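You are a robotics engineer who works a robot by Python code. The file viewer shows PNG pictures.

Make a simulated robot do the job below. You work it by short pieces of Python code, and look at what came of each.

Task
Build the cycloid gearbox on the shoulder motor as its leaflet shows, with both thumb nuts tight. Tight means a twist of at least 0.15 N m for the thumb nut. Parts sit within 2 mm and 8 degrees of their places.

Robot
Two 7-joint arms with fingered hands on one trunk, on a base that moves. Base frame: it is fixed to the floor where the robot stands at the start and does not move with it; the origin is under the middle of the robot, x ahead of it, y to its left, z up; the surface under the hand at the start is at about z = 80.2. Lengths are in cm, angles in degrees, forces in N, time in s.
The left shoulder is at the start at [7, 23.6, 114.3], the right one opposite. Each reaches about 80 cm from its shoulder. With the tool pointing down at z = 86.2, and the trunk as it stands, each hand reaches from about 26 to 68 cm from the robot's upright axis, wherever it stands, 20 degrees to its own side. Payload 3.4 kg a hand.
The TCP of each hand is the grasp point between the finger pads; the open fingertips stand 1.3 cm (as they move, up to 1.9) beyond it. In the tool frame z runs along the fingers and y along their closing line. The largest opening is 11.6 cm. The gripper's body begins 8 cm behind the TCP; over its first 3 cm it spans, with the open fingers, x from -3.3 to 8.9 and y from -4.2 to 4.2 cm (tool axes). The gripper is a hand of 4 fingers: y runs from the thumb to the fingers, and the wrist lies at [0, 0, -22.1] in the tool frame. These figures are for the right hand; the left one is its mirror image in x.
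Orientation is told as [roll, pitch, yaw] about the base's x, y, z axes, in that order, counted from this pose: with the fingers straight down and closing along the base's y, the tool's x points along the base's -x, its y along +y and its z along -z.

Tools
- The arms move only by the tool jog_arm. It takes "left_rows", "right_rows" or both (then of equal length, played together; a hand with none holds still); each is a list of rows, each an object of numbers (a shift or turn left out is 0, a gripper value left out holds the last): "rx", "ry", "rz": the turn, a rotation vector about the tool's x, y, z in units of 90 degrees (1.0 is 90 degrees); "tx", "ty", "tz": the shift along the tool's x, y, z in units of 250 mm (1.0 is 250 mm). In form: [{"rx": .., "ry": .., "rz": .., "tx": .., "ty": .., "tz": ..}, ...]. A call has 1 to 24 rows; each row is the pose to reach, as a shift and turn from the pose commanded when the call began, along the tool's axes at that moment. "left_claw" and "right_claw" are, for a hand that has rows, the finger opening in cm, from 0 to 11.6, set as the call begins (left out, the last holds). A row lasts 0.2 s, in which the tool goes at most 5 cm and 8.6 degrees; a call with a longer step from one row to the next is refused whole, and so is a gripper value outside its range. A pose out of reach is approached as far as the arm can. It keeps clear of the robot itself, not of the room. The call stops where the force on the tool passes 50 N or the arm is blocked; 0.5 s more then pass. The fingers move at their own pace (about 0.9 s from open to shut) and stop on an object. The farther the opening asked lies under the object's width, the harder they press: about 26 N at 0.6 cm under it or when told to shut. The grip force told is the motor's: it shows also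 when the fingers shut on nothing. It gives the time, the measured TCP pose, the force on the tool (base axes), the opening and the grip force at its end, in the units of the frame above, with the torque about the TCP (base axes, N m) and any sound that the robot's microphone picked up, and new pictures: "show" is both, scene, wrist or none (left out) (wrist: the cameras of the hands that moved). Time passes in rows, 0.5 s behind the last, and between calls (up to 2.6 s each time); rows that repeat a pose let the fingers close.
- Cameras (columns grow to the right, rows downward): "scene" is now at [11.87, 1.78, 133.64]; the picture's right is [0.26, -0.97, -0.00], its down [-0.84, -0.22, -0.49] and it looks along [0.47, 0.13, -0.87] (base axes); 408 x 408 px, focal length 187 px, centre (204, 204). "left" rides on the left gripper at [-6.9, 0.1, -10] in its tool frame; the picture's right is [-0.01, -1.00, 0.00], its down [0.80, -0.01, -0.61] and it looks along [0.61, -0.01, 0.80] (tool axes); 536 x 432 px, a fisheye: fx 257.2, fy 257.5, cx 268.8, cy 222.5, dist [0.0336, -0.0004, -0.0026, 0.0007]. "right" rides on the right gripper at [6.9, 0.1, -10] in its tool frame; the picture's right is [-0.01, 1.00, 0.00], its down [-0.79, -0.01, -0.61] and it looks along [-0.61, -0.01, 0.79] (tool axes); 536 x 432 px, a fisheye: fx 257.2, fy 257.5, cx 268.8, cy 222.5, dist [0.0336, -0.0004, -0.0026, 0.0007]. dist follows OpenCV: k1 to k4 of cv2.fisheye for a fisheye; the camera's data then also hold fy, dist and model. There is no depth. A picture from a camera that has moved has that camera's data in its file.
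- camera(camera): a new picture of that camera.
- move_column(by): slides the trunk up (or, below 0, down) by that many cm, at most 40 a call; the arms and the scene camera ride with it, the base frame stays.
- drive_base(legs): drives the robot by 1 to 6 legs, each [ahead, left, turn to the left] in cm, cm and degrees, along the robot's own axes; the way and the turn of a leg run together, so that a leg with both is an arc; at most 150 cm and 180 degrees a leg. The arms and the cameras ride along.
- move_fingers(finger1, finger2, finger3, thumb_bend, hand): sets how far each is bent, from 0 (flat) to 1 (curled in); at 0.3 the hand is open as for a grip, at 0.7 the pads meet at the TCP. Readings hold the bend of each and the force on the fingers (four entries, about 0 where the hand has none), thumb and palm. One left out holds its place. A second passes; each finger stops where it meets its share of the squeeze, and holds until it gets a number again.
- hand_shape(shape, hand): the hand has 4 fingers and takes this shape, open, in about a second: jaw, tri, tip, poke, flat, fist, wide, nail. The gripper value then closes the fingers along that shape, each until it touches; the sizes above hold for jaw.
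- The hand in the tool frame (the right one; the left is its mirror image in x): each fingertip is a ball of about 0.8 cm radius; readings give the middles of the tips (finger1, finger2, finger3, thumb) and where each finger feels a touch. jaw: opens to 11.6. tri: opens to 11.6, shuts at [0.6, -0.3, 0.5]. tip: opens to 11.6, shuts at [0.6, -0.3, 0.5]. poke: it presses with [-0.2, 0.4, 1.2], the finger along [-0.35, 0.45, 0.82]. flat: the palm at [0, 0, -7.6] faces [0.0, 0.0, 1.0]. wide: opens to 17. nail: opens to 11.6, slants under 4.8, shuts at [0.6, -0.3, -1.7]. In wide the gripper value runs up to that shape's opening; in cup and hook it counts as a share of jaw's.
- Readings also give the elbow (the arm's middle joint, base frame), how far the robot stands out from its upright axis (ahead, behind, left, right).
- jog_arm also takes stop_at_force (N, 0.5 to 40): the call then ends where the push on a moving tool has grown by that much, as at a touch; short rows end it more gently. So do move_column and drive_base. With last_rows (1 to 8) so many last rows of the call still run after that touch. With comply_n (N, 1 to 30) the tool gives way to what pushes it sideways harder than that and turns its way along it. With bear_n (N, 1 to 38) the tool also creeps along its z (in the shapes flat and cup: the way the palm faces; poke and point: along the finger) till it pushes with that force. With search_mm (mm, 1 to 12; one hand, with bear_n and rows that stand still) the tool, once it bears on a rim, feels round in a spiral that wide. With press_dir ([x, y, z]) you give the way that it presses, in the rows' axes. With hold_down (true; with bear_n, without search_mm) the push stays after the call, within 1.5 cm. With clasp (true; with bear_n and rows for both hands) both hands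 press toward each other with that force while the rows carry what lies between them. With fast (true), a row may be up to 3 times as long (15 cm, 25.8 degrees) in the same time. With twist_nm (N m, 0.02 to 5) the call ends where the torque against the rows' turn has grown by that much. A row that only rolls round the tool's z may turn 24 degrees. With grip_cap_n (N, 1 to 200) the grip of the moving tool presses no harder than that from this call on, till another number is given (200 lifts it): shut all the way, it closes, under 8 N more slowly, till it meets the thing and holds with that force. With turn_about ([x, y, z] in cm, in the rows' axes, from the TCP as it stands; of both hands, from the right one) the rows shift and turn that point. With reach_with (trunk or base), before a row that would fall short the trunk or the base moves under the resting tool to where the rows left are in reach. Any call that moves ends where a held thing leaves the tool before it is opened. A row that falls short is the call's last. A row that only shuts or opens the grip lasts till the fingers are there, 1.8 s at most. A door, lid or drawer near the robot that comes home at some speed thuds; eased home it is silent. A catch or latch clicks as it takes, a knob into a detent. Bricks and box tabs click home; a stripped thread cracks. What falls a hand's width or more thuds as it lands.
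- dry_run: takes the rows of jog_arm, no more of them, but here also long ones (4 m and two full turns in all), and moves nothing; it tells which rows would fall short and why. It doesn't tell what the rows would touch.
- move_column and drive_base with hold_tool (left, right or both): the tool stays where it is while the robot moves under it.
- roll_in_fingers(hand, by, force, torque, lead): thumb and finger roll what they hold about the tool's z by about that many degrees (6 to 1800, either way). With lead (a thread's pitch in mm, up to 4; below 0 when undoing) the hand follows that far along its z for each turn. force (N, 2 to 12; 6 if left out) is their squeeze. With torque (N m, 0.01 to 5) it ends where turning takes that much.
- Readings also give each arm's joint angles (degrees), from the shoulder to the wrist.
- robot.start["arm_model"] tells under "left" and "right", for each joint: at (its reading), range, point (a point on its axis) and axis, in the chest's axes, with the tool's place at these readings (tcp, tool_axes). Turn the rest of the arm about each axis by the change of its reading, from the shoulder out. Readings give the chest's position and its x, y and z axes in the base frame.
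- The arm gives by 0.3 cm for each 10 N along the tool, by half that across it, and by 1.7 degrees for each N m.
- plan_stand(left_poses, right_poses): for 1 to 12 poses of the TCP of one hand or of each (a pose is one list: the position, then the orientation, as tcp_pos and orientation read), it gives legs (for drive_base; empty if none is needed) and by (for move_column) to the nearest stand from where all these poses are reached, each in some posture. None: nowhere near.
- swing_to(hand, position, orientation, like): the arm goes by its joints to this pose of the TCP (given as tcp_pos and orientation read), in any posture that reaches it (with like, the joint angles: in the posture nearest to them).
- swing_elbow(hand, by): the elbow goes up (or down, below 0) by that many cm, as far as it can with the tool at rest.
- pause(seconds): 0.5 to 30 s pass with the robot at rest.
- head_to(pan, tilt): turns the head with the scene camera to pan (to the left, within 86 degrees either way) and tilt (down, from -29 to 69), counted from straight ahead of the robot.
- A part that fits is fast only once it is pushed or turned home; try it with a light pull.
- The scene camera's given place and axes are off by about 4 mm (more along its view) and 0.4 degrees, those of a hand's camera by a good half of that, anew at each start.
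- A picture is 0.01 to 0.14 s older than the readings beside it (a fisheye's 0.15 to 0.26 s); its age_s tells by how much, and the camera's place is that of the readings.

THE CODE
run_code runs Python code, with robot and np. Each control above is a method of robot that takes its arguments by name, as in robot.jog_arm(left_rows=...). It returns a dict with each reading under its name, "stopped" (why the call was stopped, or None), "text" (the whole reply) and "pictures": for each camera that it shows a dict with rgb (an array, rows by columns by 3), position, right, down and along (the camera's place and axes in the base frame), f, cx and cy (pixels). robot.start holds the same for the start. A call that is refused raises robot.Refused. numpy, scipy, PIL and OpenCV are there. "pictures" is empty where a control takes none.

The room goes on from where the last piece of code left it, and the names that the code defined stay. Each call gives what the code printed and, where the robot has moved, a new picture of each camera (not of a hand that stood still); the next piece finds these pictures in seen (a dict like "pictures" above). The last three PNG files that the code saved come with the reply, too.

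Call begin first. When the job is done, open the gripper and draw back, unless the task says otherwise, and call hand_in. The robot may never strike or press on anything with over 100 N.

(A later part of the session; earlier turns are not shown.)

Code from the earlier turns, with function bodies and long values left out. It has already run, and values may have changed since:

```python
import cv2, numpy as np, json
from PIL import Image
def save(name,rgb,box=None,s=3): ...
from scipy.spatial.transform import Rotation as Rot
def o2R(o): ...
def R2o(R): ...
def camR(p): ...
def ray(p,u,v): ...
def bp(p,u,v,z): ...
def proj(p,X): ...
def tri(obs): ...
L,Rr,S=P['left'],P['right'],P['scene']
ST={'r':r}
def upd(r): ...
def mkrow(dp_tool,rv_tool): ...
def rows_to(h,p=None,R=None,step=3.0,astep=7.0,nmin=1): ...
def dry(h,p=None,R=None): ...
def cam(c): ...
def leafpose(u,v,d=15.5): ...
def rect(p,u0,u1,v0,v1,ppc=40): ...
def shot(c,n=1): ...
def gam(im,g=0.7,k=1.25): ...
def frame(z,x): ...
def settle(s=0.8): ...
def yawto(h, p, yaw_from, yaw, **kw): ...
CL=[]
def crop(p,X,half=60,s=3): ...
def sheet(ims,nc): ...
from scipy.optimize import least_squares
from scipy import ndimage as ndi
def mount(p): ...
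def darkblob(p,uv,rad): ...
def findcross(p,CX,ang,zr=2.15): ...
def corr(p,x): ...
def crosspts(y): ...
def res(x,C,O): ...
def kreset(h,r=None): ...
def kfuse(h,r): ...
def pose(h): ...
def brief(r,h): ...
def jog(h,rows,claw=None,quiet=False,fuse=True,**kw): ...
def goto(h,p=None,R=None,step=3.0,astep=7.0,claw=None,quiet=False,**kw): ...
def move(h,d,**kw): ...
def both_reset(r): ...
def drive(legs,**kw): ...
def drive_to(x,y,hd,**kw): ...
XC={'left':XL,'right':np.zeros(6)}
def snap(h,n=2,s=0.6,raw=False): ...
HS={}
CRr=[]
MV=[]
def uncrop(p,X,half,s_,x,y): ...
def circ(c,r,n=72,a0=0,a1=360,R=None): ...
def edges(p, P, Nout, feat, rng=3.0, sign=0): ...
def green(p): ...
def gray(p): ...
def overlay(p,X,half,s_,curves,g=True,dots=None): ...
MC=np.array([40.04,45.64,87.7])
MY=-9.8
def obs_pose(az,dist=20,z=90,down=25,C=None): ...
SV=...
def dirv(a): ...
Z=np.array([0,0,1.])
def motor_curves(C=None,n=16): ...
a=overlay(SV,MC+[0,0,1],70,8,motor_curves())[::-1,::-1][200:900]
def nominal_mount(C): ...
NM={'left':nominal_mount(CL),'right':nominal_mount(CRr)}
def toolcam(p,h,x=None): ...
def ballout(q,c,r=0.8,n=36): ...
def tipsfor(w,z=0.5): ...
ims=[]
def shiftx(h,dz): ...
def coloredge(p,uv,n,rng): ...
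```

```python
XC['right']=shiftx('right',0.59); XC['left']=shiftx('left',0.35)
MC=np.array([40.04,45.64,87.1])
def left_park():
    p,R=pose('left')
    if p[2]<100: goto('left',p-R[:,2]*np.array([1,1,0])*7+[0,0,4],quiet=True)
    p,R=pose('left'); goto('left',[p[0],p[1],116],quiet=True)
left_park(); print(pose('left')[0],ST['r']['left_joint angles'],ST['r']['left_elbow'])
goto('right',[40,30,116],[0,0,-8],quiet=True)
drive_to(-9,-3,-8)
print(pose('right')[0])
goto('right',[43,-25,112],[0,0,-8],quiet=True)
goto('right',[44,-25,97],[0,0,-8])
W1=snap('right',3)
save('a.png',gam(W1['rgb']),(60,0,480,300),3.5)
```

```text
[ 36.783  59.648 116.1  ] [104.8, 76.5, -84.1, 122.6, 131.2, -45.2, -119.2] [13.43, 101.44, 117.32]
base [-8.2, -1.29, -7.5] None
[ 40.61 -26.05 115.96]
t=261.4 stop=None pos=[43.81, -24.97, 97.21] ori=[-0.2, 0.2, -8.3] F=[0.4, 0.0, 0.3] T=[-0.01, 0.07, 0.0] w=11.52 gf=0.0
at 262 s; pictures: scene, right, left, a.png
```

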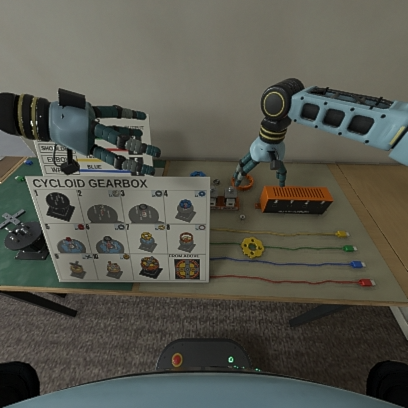

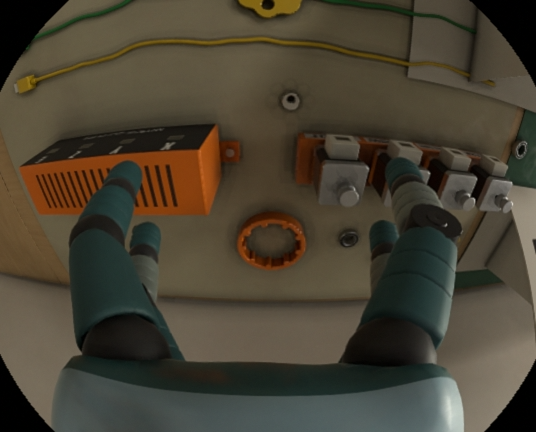

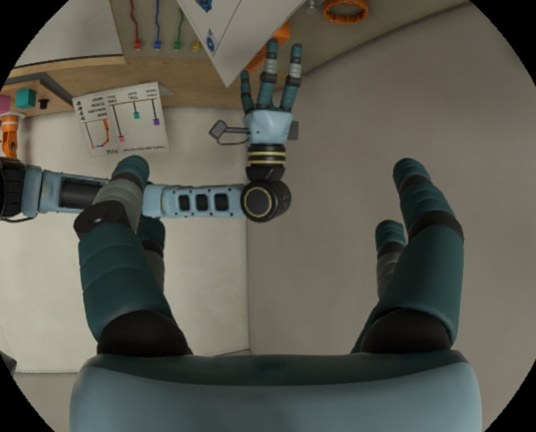

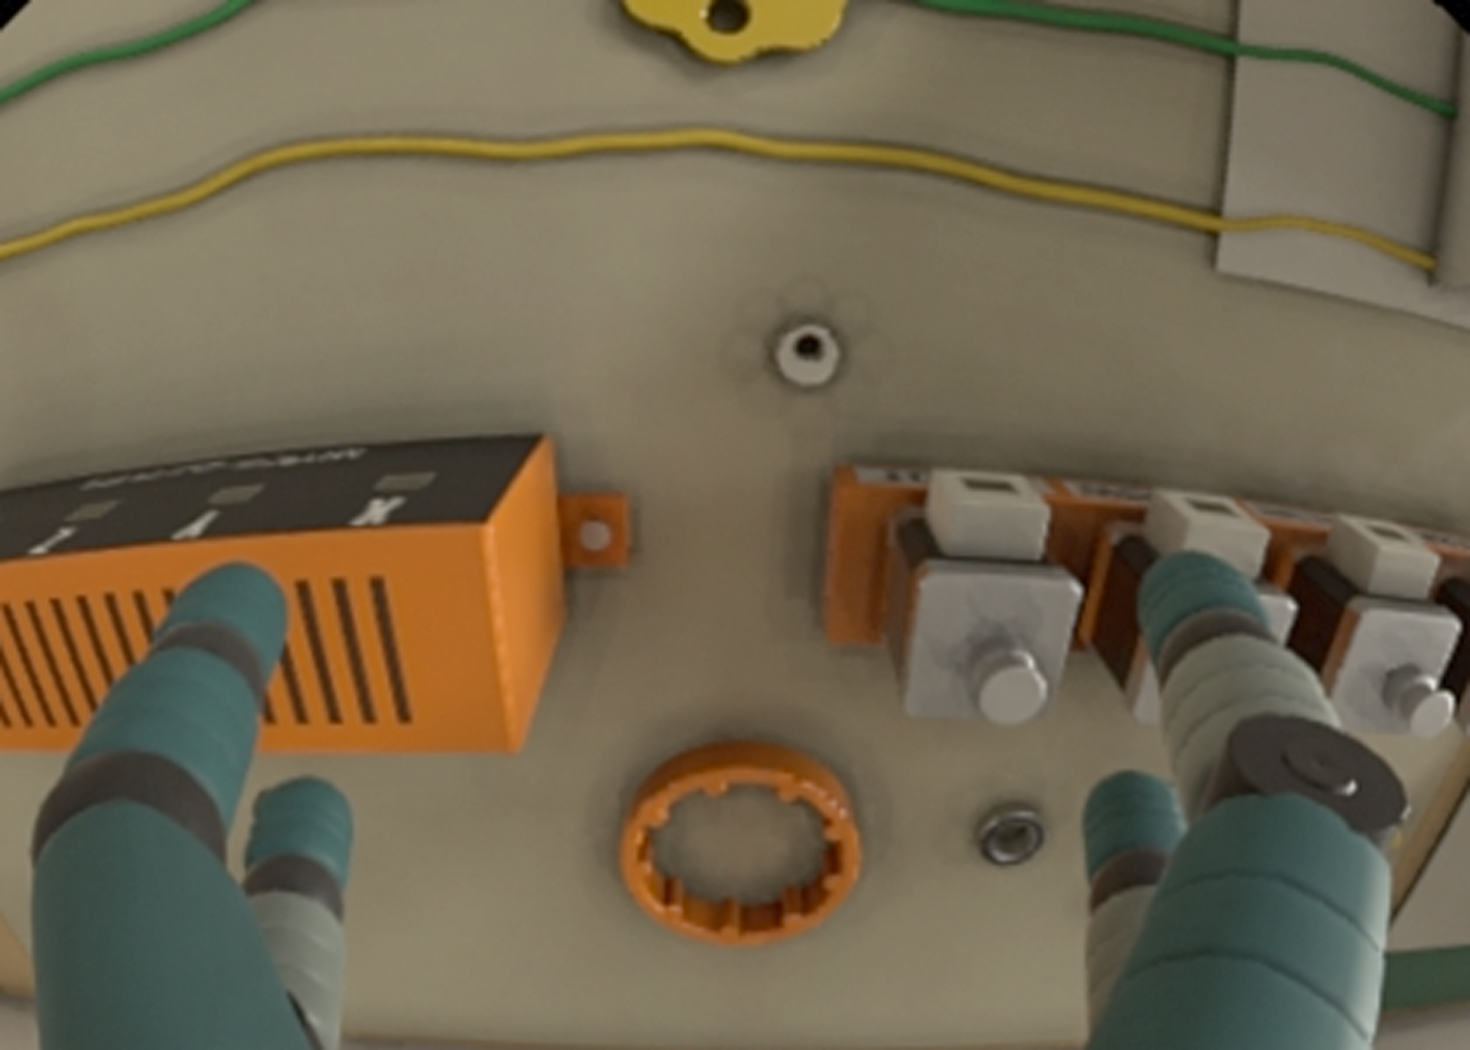

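```python
WC=bp(W1,60+808/3.5,355/3.5,81.0); print(WC)
for n,x_,y_,z_ in [('rackcorner',834,466,80.8),('rackcorner2',826,643,80.8),('conn',930,475,85),('tab',628,495,80.6),('box',547,436,80.3),('wire',710,136,80.5)]: print(n,bp(W1,60+x_/3.5,y_/3.5,z_))
print('motorshaft top',tri([(W1,60+1010/3.5,688/3.5),(Rr,256,55)]),'boxtop',tri([(W1,60+487/3.5,522/3.5),(Rr,172,24)]))
r=upd(robot.hand_shape(shape='tip',hand='right'))
def over(X,yaw,z,px=1.9):
    R=o2R([0,0,yaw]); p=np.array(X,float)-R@np.array([px,0,0]); p[2]=z; return p
goto('right',over(WC,-98,95),[0,0,-98],claw=4.0,quiet=True)
goto('right',over(WC,-98,86,4.5))
W2=snap('right',3)
Image.fromarray(gam(crop(W2,WC,30,14))).save('a.png')
```

```text
[ 42.145 -22.153  81.   ]
rackcorner [ 45.626 -21.768  80.8  ]
rackcorner2 [ 51.611 -22.617  80.8  ]
conn [ 44.797 -19.66   85.   ]
tab [ 45.665 -28.04   80.6  ]
box [ 43.443 -30.129  80.3  ]
wire [ 35.658 -23.911  80.5  ]
motorshaft top (array([ 48.826, -18.886,  89.231]), [array([-2. ,  1.1]), array([ 1.3, -0.6])]) boxtop (array([ 43.299, -30.366,  88.118]), [array([-3.6,  1. ]), array([ 2.1, -0.2])])
t=267.5 stop=None pos=[41.37, -26.59, 85.95] ori=[-0.2, -0.2, -98.1] F=[-0.5, -0.1, -1.4] T=[0.05, 0.01, 0.0] w=3.91 gf=0.1
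at 268 s; pictures: scene, right, a.png
```

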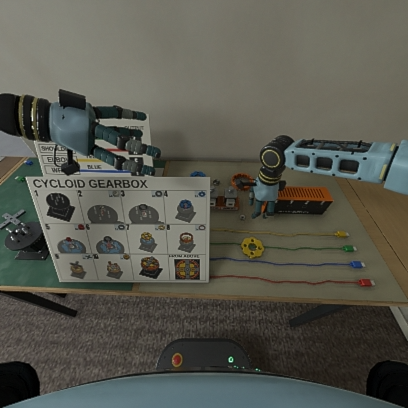

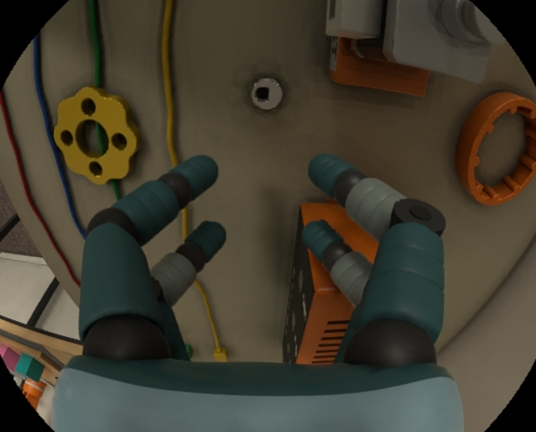

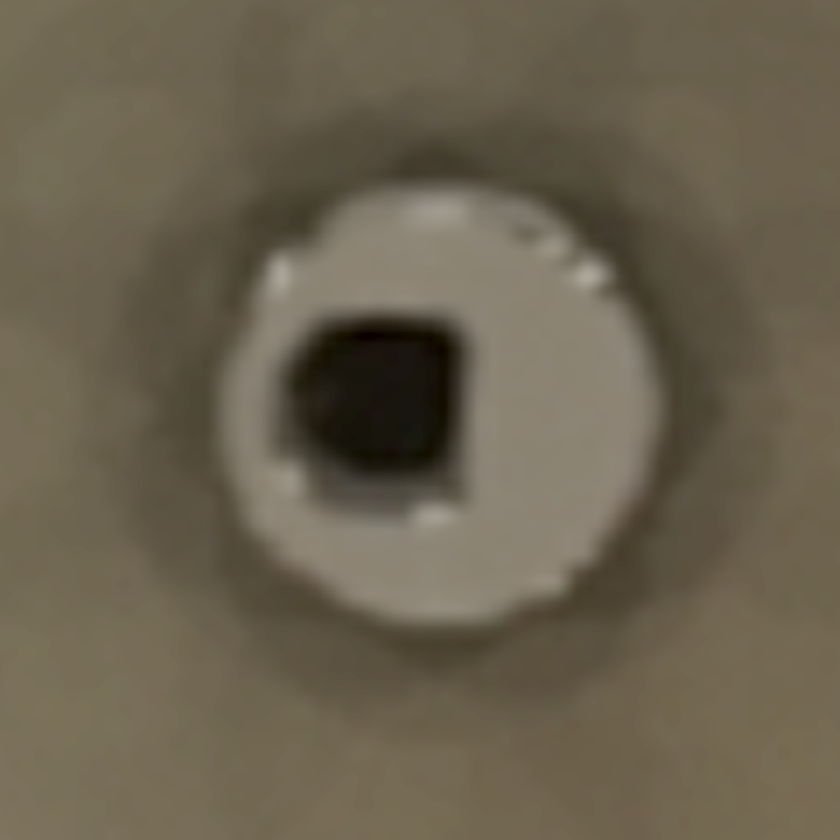

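```python
WC=bp(W2,*uncrop(W2,WC,30,14,440,415),81.1); print(WC)
goto('right',over(WC,-98,86,3.2),quiet=True)
goto('right',over(WC,-112,86),[0,0,-112],claw=3.2,quiet=True)
goto('right',over(WC,-112,83.2),step=1,stop_at_force=4)
W3=snap('right',3)
Image.fromarray(overlay(W3,WC,70,6,[circ(WC,0.85,24)])).save('a.png')
print(ST['r']['right_fingertips'])
```

```text
[ 42.23 -22.13  81.1 ]
t=271.3 stop=None pos=[41.62, -23.88, 83.28] ori=[0.3, 0.2, -111.9] F=[-0.8, 0.1, 0.6] T=[0.02, -0.01, 0.01] w=3.15 gf=0.1
[[1.92, 2.41, 0.45], [-1.92, 2.35, 0.51], [-1.9, -2.42, 0.49], [1.96, -2.46, 0.49]]
at 272 s; pictures: scene, right, a.png
```

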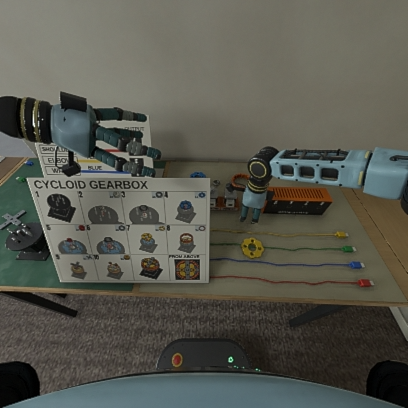

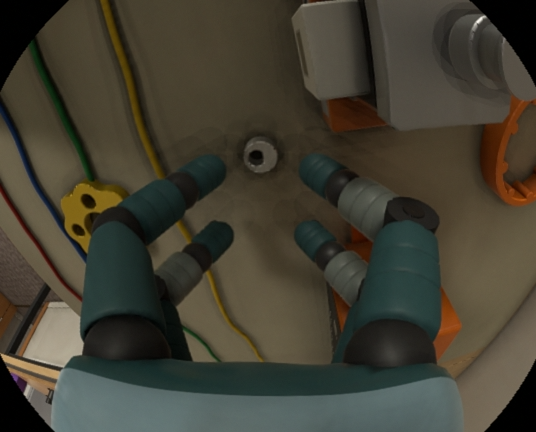

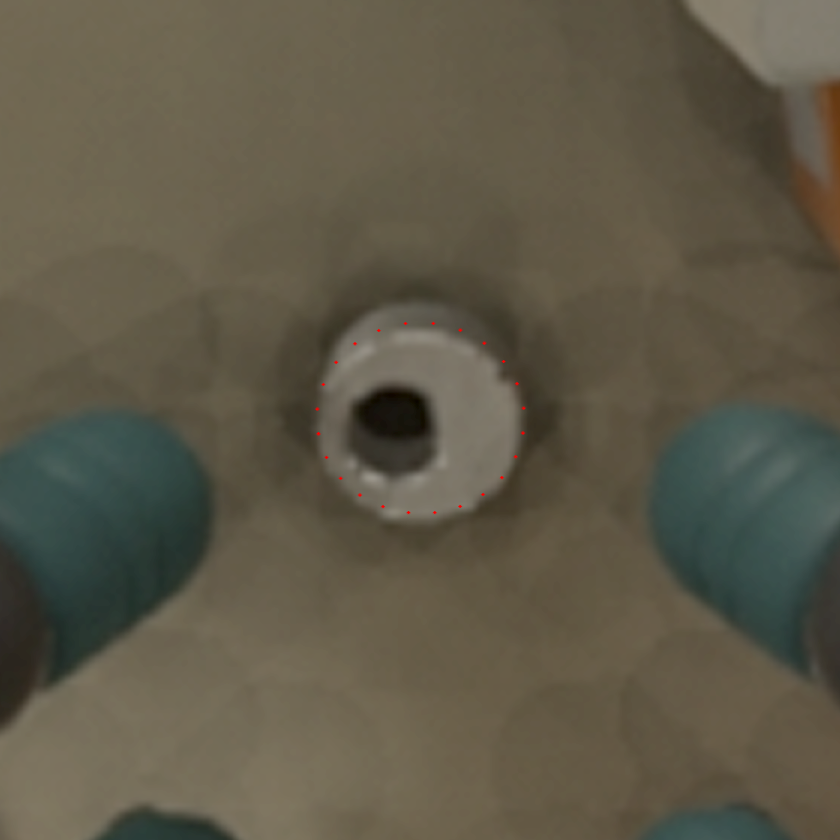

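```python
def intool(p,u,v,ztool):
    q=toolcam(p,p['hand']); return bp(q,u,v,ztool)
u,v=uncrop(W3,WC,70,6,421,424)
c=intool(W3,u,v,W3['kp'][2]-81.1); print(c,W3['kp'])
def tmove(h,d,n=1,rot=(0,0,0),**kw):
    d=np.array(d,float); w=np.radians(rot); return jog(h,[mkrow(d*(i+1)/n,w*(i+1)/n) for i in range(n)],**kw)
tmove('right',[c[0]-1.9,c[1],0],quiet=True)
r=tmove('right',[0,0,2.2],n=22,stop_at_force=3)
r=settle(0.6); brief(r,'right'); print(r['right_finger forces'],r['right_fingertips'])
```

```text
[ 1.845 -0.139  2.12 ] [ 41.544 -23.889  83.22 ]
t=276.7 stop=stopped in row 19 (right hand): the force on the tool changed by as much as was asked; the commanded pose now lies on the row's line, as far along as the tool got pos=[41.43, -23.59, 81.61] ori=[0.2, 0.2, -111.9] F=[0.2, -1.2, 1.9] T=[0.03, 0.01, 0.02] w=3.16 gf=0.0
    right_touch : [None, None, None, [1.78, -2.63, 1.4]]
    stopped in row 19 (right hand) : the force on the tool changed by as much as was asked; the commanded pose now lies on the row's line, as far along as the tool got
t=277.3 stop=None pos=[41.43, -23.59, 81.61] ori=[0.2, 0.2, -111.9] F=[0.2, -0.8, 1.6] T=[0.01, 0.02, 0.01] w=3.16 gf=0.1
    right_mean force : [-0.47, -0.99, 1.73]
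    right_touch : [None, None, None, [1.81, -2.67, 1.41]]
[0.1, 0.0, 0.2, 0.0, 1.5, 0.2] [[1.92, 2.41, 0.45], [-1.92, 2.35, 0.51], [-1.9, -2.42, 0.49], [1.78, -2.33, 0.46]]
at 277 s; pictures: scene, right
```

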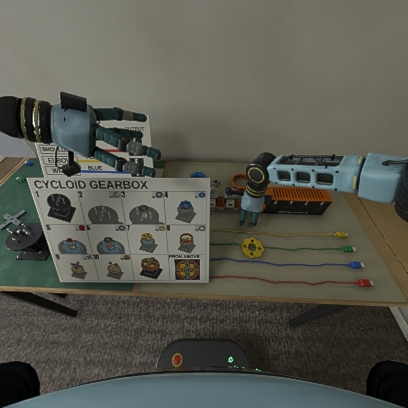

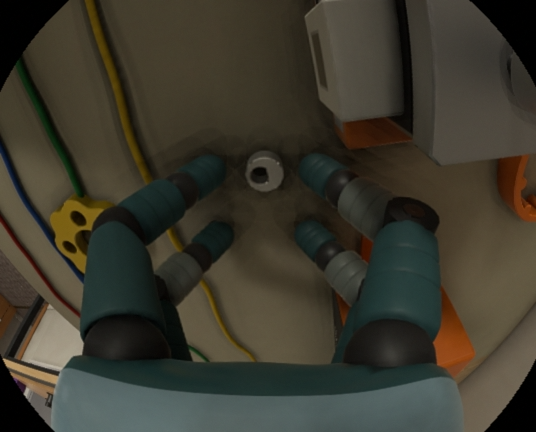

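```python
tmove('right',[0,0,-0.08],quiet=True)
W4=snap('right',3)
HOLD=[mkrow([0,0,0],[0,0,0])]
def fing(r,h): print('   ff',r[h+'_finger forces'],'tips',r[h+'_fingertips'],'bend',r[h+'_bend'])
r=jog('right',HOLD*5,claw=0.0,grip_cap_n=10,fuse=False); fing(r,'right')
W5=snap('right',3)
Image.fromarray(sheet([gam(crop(toolcam(p,'right'),[1.9,0,0.5],50,7)) for p in (W4,W5)],2)).save('a.png')
```

```text
t=280.3 stop=None pos=[41.47, -23.87, 81.73] ori=[0.3, 0.2, -111.9] F=[-0.4, -0.4, 0.3] T=[-0.02, 0.0, 0.02] w=0.81 gf=7.1
    right_mean force : [-0.04, 0.27, 0.3]
    right_touch : [[1.81, 1.0, 0.65], None, None, [1.68, -0.7, 0.62]]
   ff [5.9, 0.1, 0.1, 0.0, 5.6, 0.1] tips [[1.88, 1.49, 0.44], [-1.85, 0.52, 0.45], [-1.88, -0.57, 0.41], [1.97, -1.27, 0.4]] bend [0.65, 0.71, 0.71, 0.66]
at 281 s; pictures: scene, right, a.png
```

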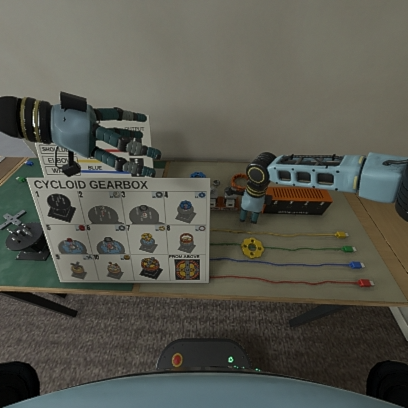

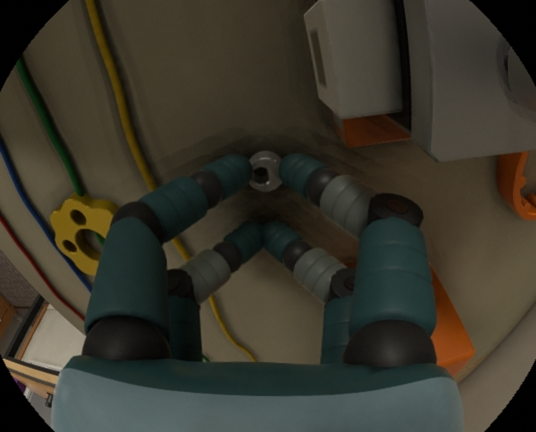

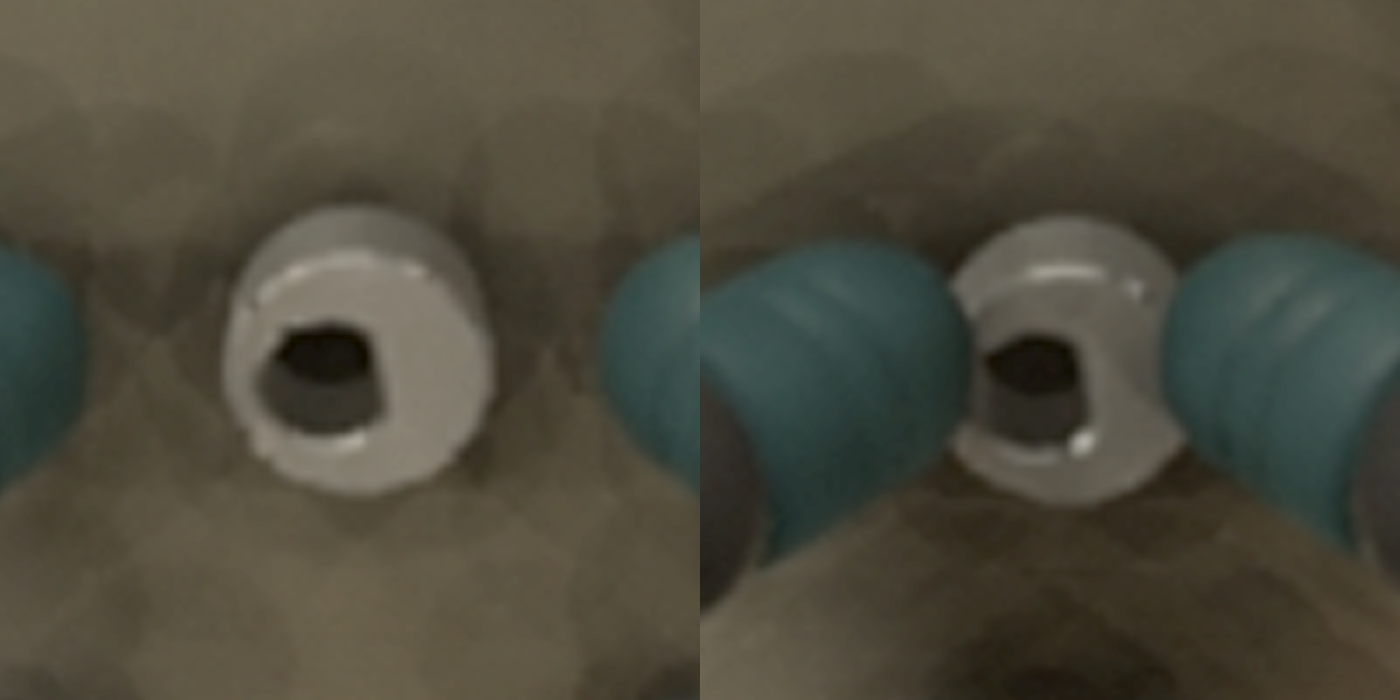

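```python
r=tmove('right',[0,0,-2],n=5); fing(r,'right')
W6=snap('right',3)
r=tmove('right',[0,0,-10],n=5); fing(r,'right')
W7=snap('right',3)
Image.fromarray(sheet([gam(crop(toolcam(p,'right'),[1.9,0,0.5],50,7)) for p in (W6,W7)],2)).save('a.png')
```

```text
t=282.5 stop=None pos=[41.46, -23.86, 83.83] ori=[0.3, 0.2, -111.9] F=[0.8, 0.4, 0.4] T=[-0.02, 0.02, 0.02] w=0.44 gf=9.6
    right_touch : [[1.7, 0.48, 0.57], None, None, [1.59, -0.89, 1.29]]
   ff [7.2, 0.0, 0.0, 0.1, 8.1, 0.1] tips [[1.95, 0.98, 0.27], [-1.85, 0.52, 0.45], [-1.88, -0.57, 0.41], [1.79, -0.9, 0.34]] bend [0.7, 0.71, 0.71, 0.68]
t=284.6 stop=None pos=[41.6, -23.75, 93.56] ori=[0.0, 0.1, -111.9] F=[0.3, 0.3, -0.5] T=[-0.02, 0.02, -0.01] w=0.43 gf=10.1
    right_touch : [[1.78, 0.53, 0.63], None, None, [1.58, -0.99, 1.29]]
   ff [8.6, 0.0, 0.1, 0.0, 9.4, 0.0] tips [[1.95, 0.98, 0.27], [-1.85, 0.52, 0.45], [-1.88, -0.57, 0.41], [1.79, -0.9, 0.34]] bend [0.69, 0.71, 0.71, 0.68]
at 285 s; pictures: scene, right, a.png
```

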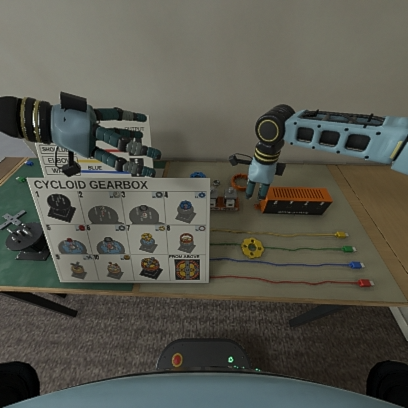

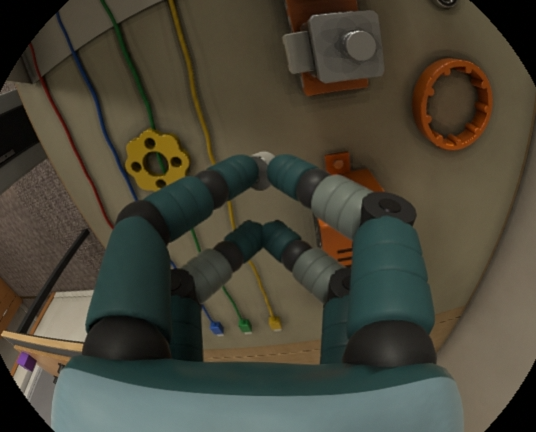

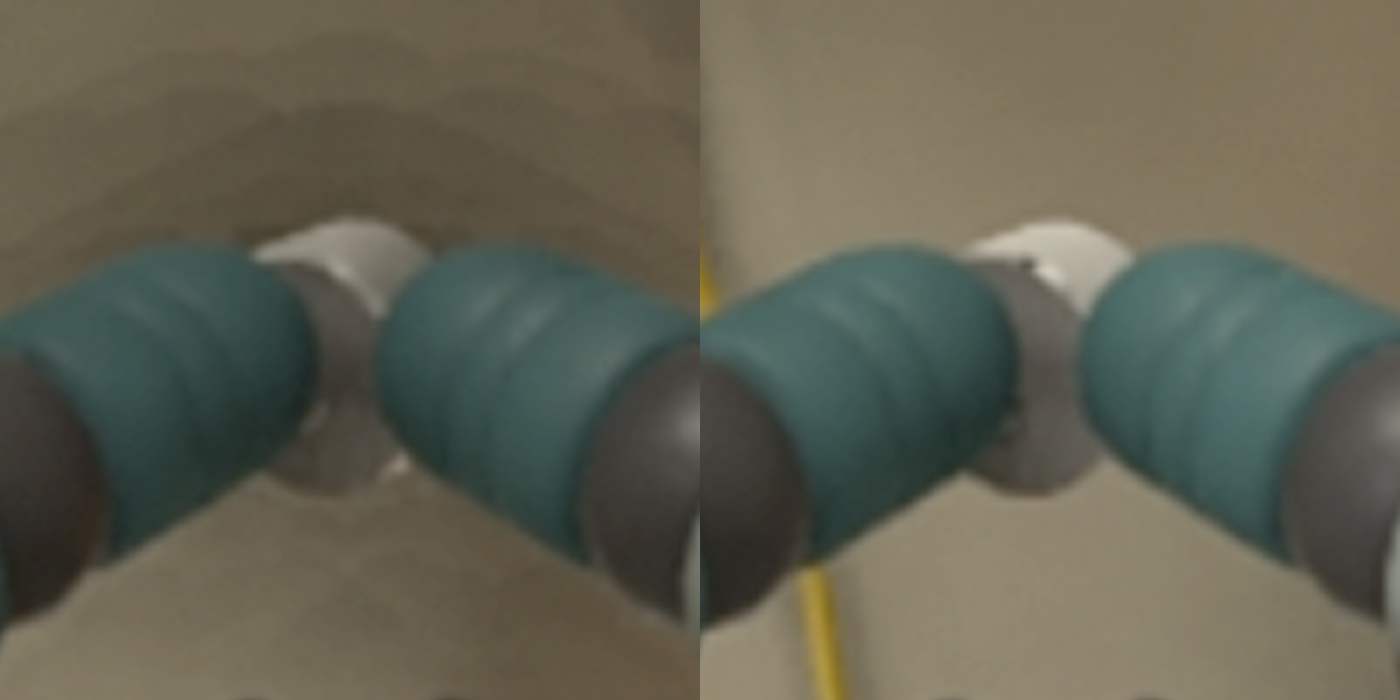

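```python
goto('right',over([40.6,-22.6,0],-112,84),step=2,quiet=True)
r=tmove('right',[0,0,2.4],n=24,stop_at_force=1.5); fing(r,'right')
for w in [1.0,1.6,2.2,3.2]:
    r=jog('right',HOLD*2,claw=w,fuse=False,grip_cap_n=5,quiet=True); print(w,r['right_grip_width']); fing(r,'right')
W8=snap('right',2)
Image.fromarray(gam(crop(toolcam(W8,'right'),[1.9,0,0.5],70,7))).save('a.png')
```

```text
t=291.3 stop=stopped in row 21 (right hand): the force on the tool changed by as much as was asked; the commanded pose now lies on the row's line, as far along as the tool got pos=[39.9, -24.44, 82.18] ori=[-0.1, 0.2, -111.9] F=[-0.2, -0.1, 1.2] T=[0.08, 0.02, -0.01] w=0.39 gf=10.5
    right_touch : [[1.74, 0.6, 0.54], None, None, [1.56, -0.91, 1.3]]
    stopped in row 21 (right hand) : the force on the tool changed by as much as was asked; the commanded pose now lies on the row's line, as far along as the tool got
   ff [8.5, 0.0, 0.0, 0.1, 8.6, 0.0] tips [[1.92, 1.07, 0.37], [-1.85, 0.52, 0.45], [-1.88, -0.57, 0.41], [1.79, -0.9, 0.34]] bend [0.69, 0.71, 0.71, 0.68]
1.0 0.99
   ff [0.1, 0.0, 0.0, 0.0, 0.0, 0.0] tips [[1.97, 1.15, 0.34], [-1.91, 1.07, 0.34], [-1.95, -1.22, 0.4], [1.88, -1.2, 0.49]] bend [0.67, 0.68, 0.68, 0.66]
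1.6 1.68
   ff [0.0, 0.0, 0.1, 0.0, 0.0, 0.0] tips [[1.96, 1.6, 0.41], [-1.89, 1.59, 0.43], [-1.82, -1.58, 0.35], [1.82, -1.62, 0.44]] bend [0.65, 0.65, 0.65, 0.64]
2.2 2.27
   ff [0.0, 0.0, 0.1, 0.0, 0.0, 0.1] tips [[1.89, 1.82, 0.42], [-1.94, 1.9, 0.48], [-1.85, -1.9, 0.37], [1.84, -1.91, 0.48]] bend [0.63, 0.63, 0.63, 0.62]
3.2 3.19
   ff [0.0, 0.0, 0.0, 0.0, 0.0, 0.0] tips [[1.88, 2.43, 0.54], [-1.91, 2.42, 0.54], [-1.98, -2.4, 0.37], [1.92, -2.43, 0.48]] bend [0.59, 0.59, 0.59, 0.59]
at 295 s; pictures: scene, right, a.png
```

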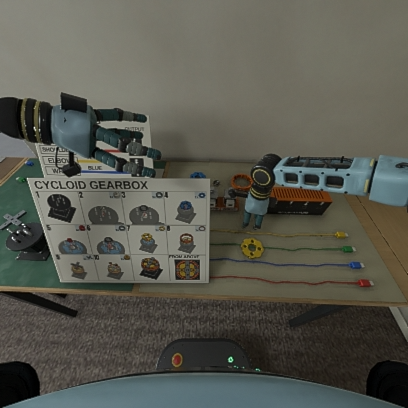

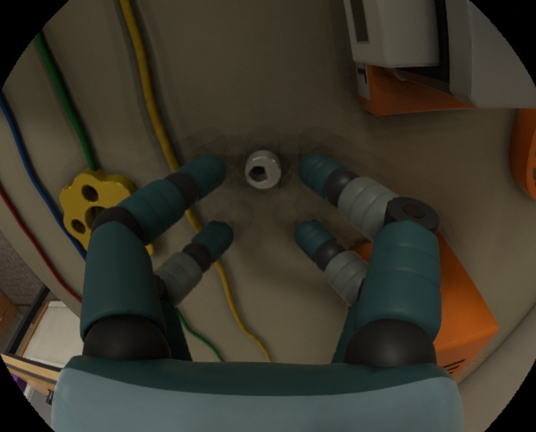

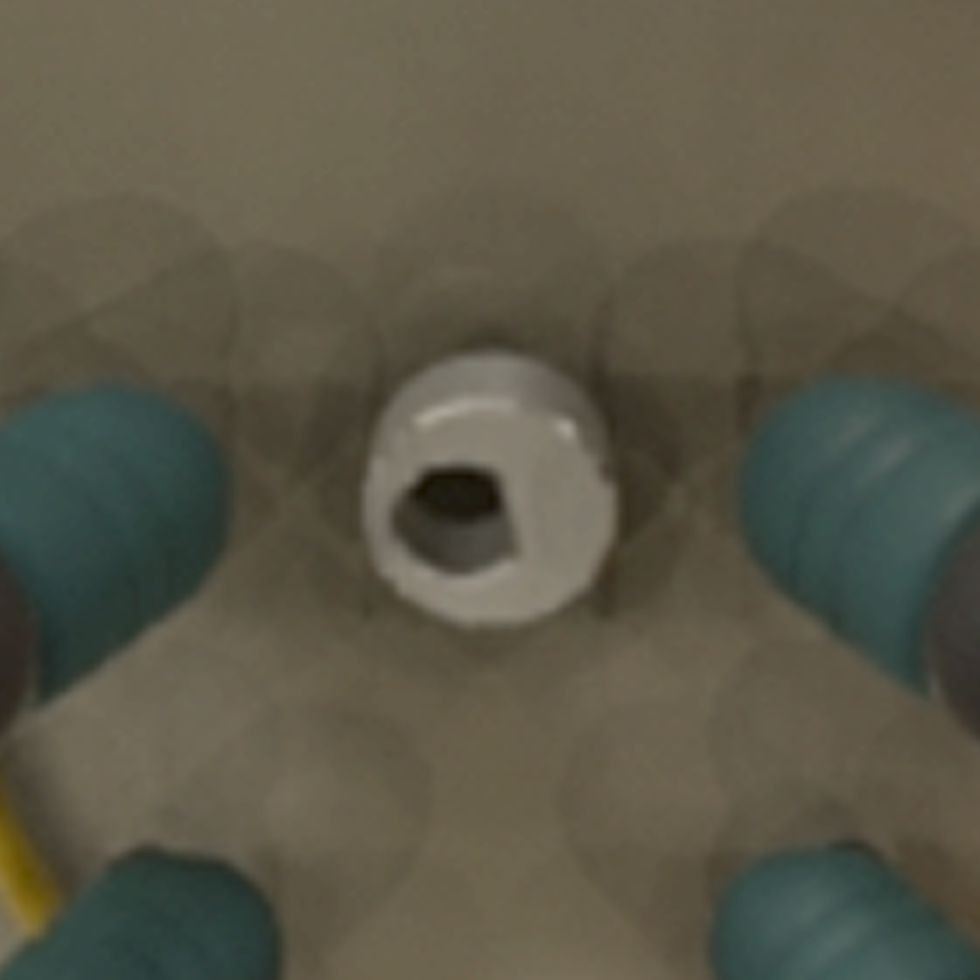

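```python
WC=bp(W8,*uncrop(toolcam(W8,'right'),[1.9,0,0.5],70,7,490,510),81.05); print(WC,pose('left')[0])
move('right',[0,0,12],quiet=True)
goto('right',[42,-17,112],[0,0,-78],quiet=True)
r=upd(robot.hand_shape(shape='nail',hand='right'))
ims=[]
for w in [4.5,2.8,1.7]:
    r=jog('right',HOLD*5,claw=w,quiet=True,fuse=False,grip_cap_n=200); fing(r,'right')
    p=snap('left',2); pr,Rr_=pose('right'); T=np.array(ST['r']['right_fingertips'])@Rr_.T+pr
    ims.append(overlay(p,pr+[0,0,4],75,4.5,[np.vstack([ballout(p,c) for c in T])])[::-1,::-1])
Image.fromarray(sheet(ims,2)).save('a.png')
```

```text
[ 40.649 -22.967  81.05 ] [ 37.24   3.5  116.24]
   ff [0.0, 0.0, 0.0, 0.0, 0.0, 0.0] tips [[1.92, 2.79, -1.39], [-1.87, 2.8, -1.47], [-2.02, -2.69, -1.52], [1.96, -2.83, -1.39]] bend [0.59, 0.59, 0.59, 0.48]
   ff [0.0, 0.0, 0.1, 0.0, 0.0, 0.1] tips [[1.88, 2.18, -1.72], [-1.91, 2.17, -1.7], [-1.97, -2.12, -1.68], [1.92, -2.19, -1.69]] bend [0.64, 0.65, 0.65, 0.48]
   ff [0.0, 0.1, 0.0, 0.0, 0.0, 0.0] tips [[1.97, 1.6, -1.85], [-1.88, 1.53, -1.83], [-1.91, -1.57, -1.83], [1.82, -1.57, -1.77]] bend [0.7, 0.7, 0.7, 0.48]
at 307 s; pictures: scene, right, a.png
```

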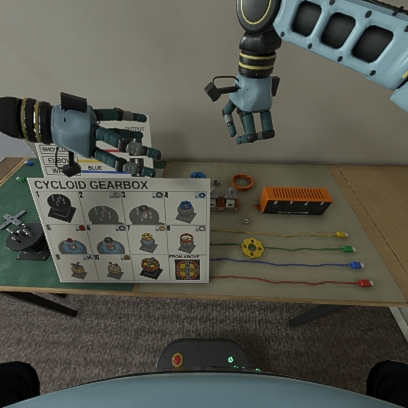

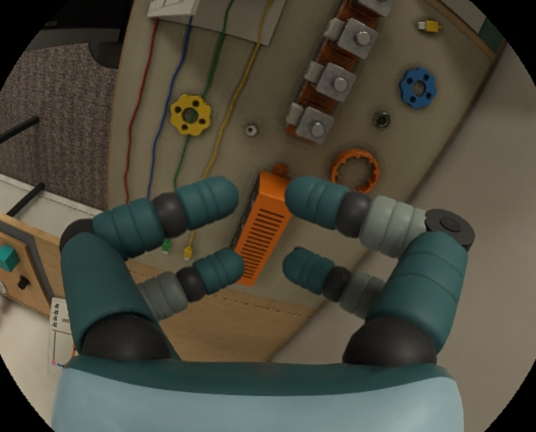

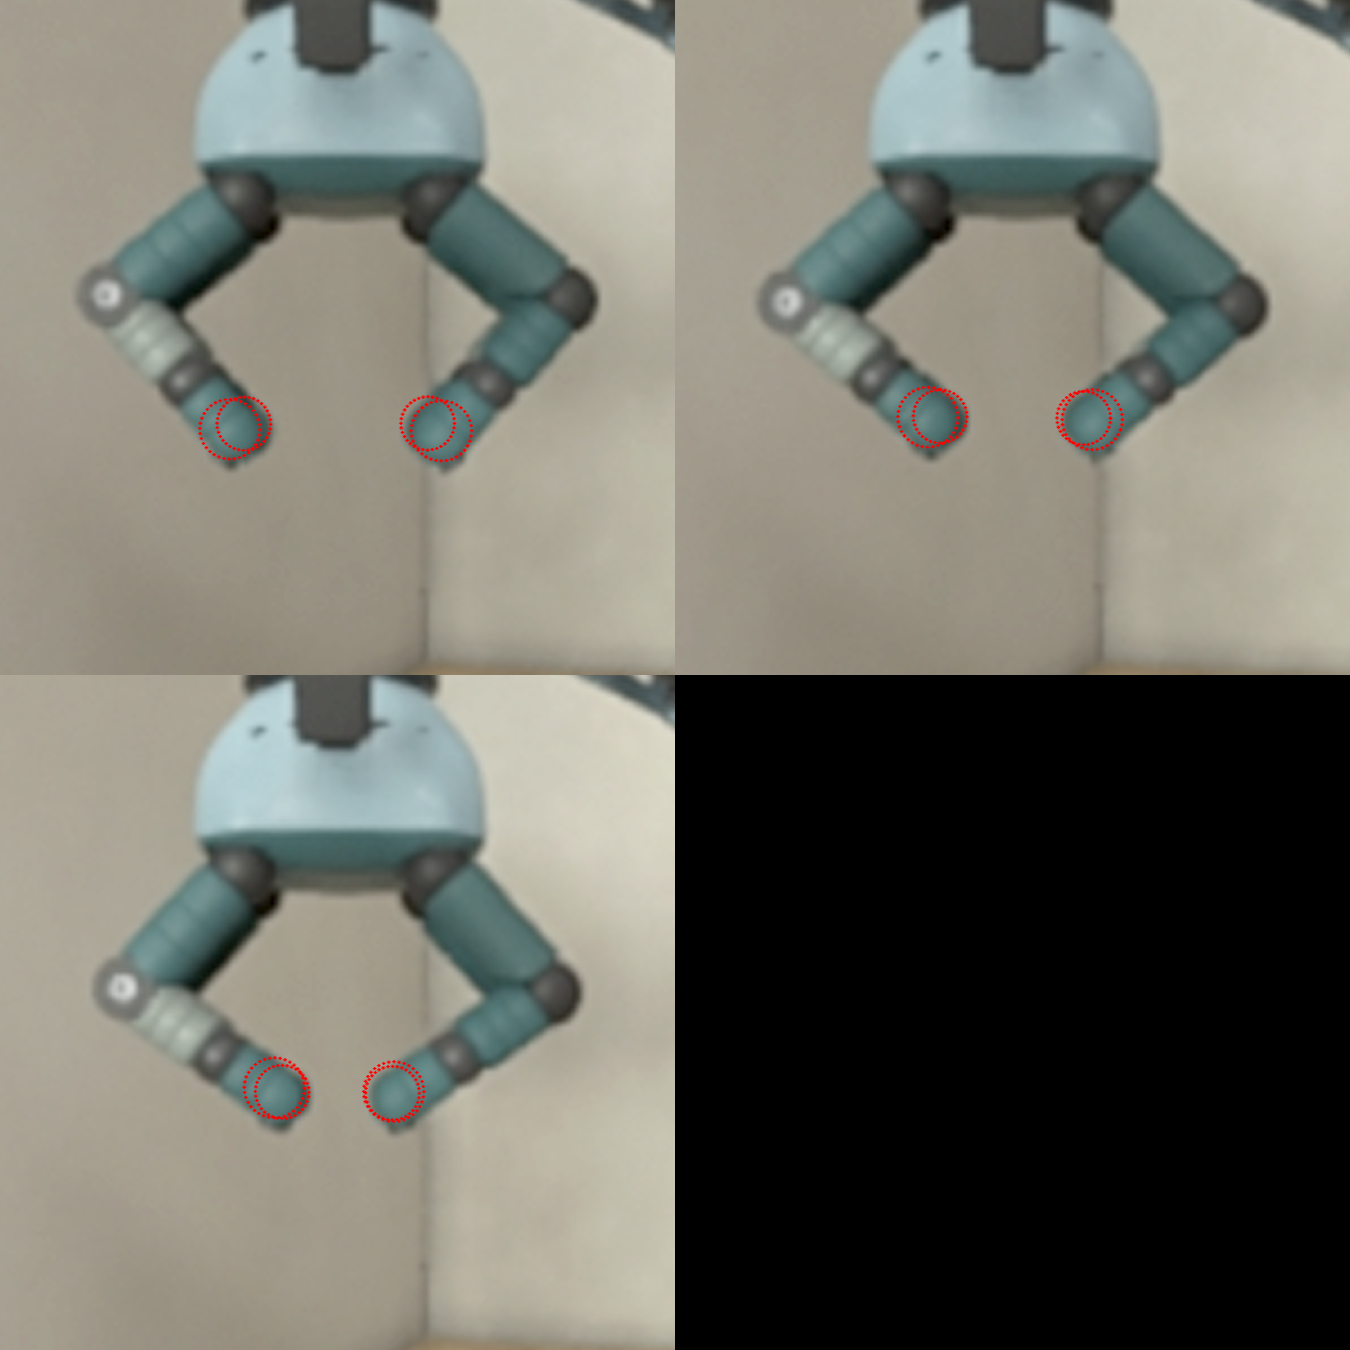

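```python
goto('right',over(WC,-103,100),[0,0,-103],claw=2.8,quiet=True)
goto('right',over(WC,-103,86),quiet=True)
goto('right',over(WC,-103,81.3),step=1,stop_at_force=4)
W9=snap('right',3)
Image.fromarray(overlay(W9,WC,70,6,[circ(WC,0.85,24)])).save('a.png')
```

```text
t=312.2 stop=None pos=[40.31, -24.7, 81.36] ori=[0.2, -0.2, -102.9] F=[-0.2, -0.1, 0.2] T=[0.03, 0.03, -0.02] w=2.82 gf=0.1
at 313 s; pictures: scene, right, a.png
```

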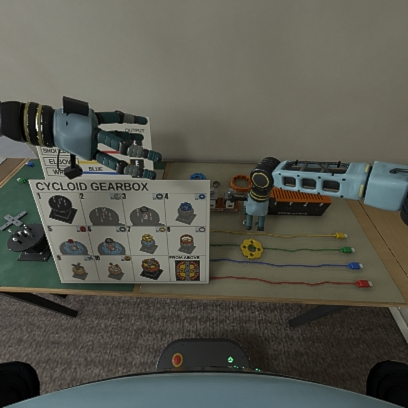

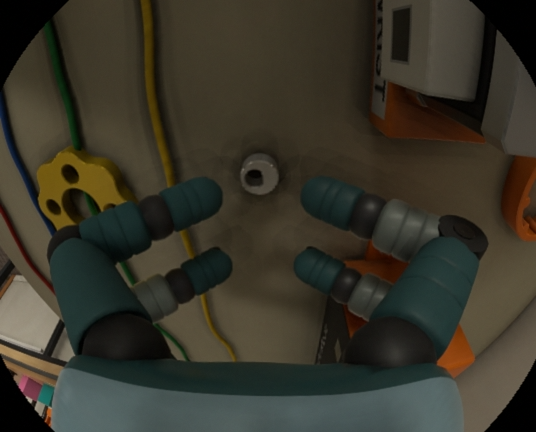

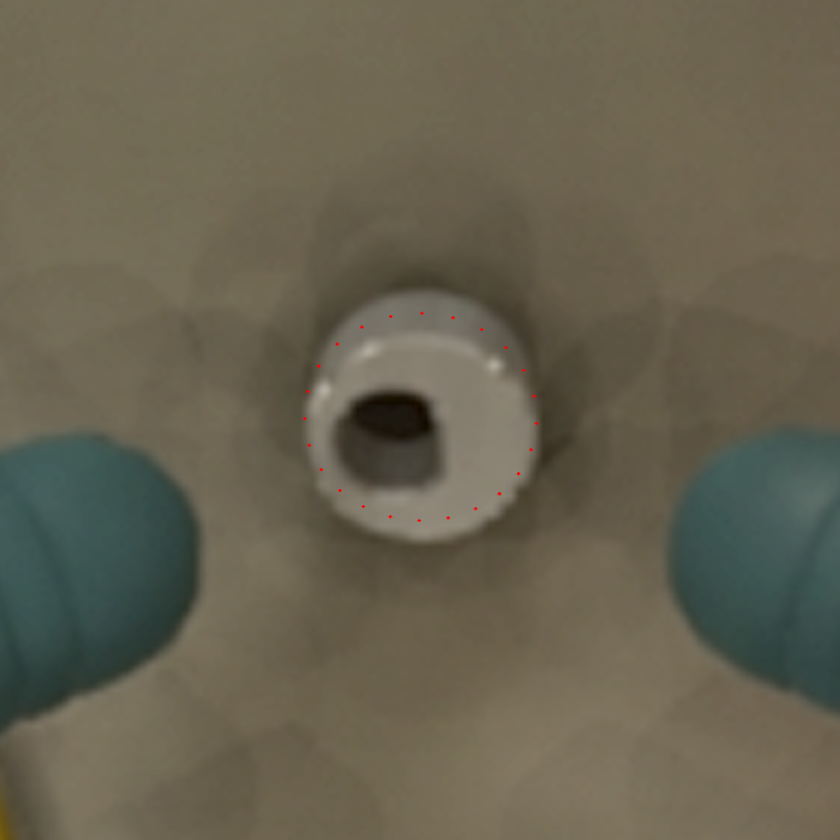

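```python
u,v=uncrop(W9,WC,70,6,423,437)
c=intool(W9,u,v,W9['kp'][2]-81.08); print(c,W9['kp'])
tmove('right',[c[0]-1.9,c[1],0],quiet=True)
r=tmove('right',[0,0,2.4],n=24,stop_at_force=2.5); fing(r,'right')
WA=snap('right',3)
for w in [2.3,1.9,1.55,1.2]:
    r=jog('right',HOLD*4,claw=w,fuse=False,grip_cap_n=5); fing(r,'right')
WB=snap('right',3)
Image.fromarray(sheet([gam(crop(toolcam(p,'right'),[1.9,0,-1.5],50,7)) for p in (WA,WB)],2)).save('a.png')
```

```text
[ 1.649 -0.146  0.243] [ 40.255 -24.773  81.323]
t=318.5 stop=stopped in row 23 (right hand): the force on the tool changed by as much as was asked; the commanded pose now lies on the row's line, as far along as the tool got pos=[39.92, -25.14, 79.48] ori=[0.2, -0.2, -102.9] F=[0.0, -0.1, 1.3] T=[-0.04, 0.01, 0.01] w=2.84 gf=0.0
    right_touch : [None, None, [-1.84, -1.98, -0.82], [1.9, -2.07, -0.8]]
    stopped in row 23 (right hand) : the force on the tool changed by as much as was asked; the commanded pose now lies on the row's line, as far along as the tool got
   ff [0.0, 0.1, 0.8, 0.0, 0.7, 0.1] tips [[1.86, 2.17, -1.8], [-1.92, 2.16, -1.7], [-1.9, -2.23, -1.82], [1.91, -2.17, -1.83]] bend [0.64, 0.65, 0.64, 0.48]
t=320.2 stop=None pos=[40.12, -25.07, 79.39] ori=[0.2, -0.1, -102.9] F=[0.5, -0.4, -0.1] T=[-0.01, 0.0, 0.0] w=2.24 gf=0.0
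    right_mean force : [-0.05, 0.1, 0.65]
    right_touch : [None, None, None, [1.91, -1.66, -0.9]]
   ff [0.0, 0.0, 0.2, 0.0, 0.3, 0.1] tips [[1.91, 1.87, -1.81], [-1.92, 1.86, -1.69], [-1.87, -1.86, -1.66], [1.94, -1.89, -1.71]] bend [0.67, 0.67, 0.68, 0.48]
t=321.2 stop=None pos=[40.12, -25.06, 79.39] ori=[0.2, -0.1, -102.9] F=[0.2, -0.1, 0.9] T=[0.0, 0.0, -0.01] w=1.89 gf=0.1
    right_mean force : [-0.21, 0.01, 0.14]
    right_touch : [None, None, [-1.72, -1.49, -0.82], None]
   ff [0.0, 0.0, 0.4, 0.1, 0.0, 0.0] tips [[1.98, 1.66, -1.76], [-1.87, 1.68, -1.69], [-2.0, -1.73, -1.74], [1.91, -1.75, -1.82]] bend [0.69, 0.69, 0.69, 0.48]
t=322.2 stop=None pos=[40.11, -25.06, 79.39] ori=[0.2, -0.1, -102.9] F=[-0.3, -0.1, 0.3] T=[0.02, -0.01, -0.01] w=1.59 gf=0.1
    right_mean force : [0.21, -0.13, 0.41]
    right_touch : [[1.95, 1.21, -0.98], None, None, None]
   ff [0.4, 0.0, 0.1, 0.0, 0.1, 0.0] tips [[1.99, 1.54, -1.65], [-1.92, 1.56, -1.78], [-1.86, -1.56, -1.84], [1.92, -1.6, -1.73]] bend [0.7, 0.7, 0.71, 0.48]
t=323.6 stop=None pos=[40.12, -25.07, 79.38] ori=[0.2, -0.1, -102.9] F=[0.5, -0.3, -0.1] T=[0.01, -0.01, 0.02] w=1.29 gf=3.3
    right_mean force : [-0.2, -0.19, 0.13]
    right_touch : [[1.96, 0.83, -1.66], None, None, [1.88, -0.82, -1.67]]
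   ff [2.8, 0.1, 0.0, 0.0, 2.7, 0.0] tips [[1.97, 1.48, -1.81], [-1.93, 1.24, -1.84], [-1.94, -1.25, -1.93], [1.81, -1.49, -1.81]] bend [0.71, 0.73, 0.73, 0.48]
at 324 s; pictures: scene, right, a.png
```

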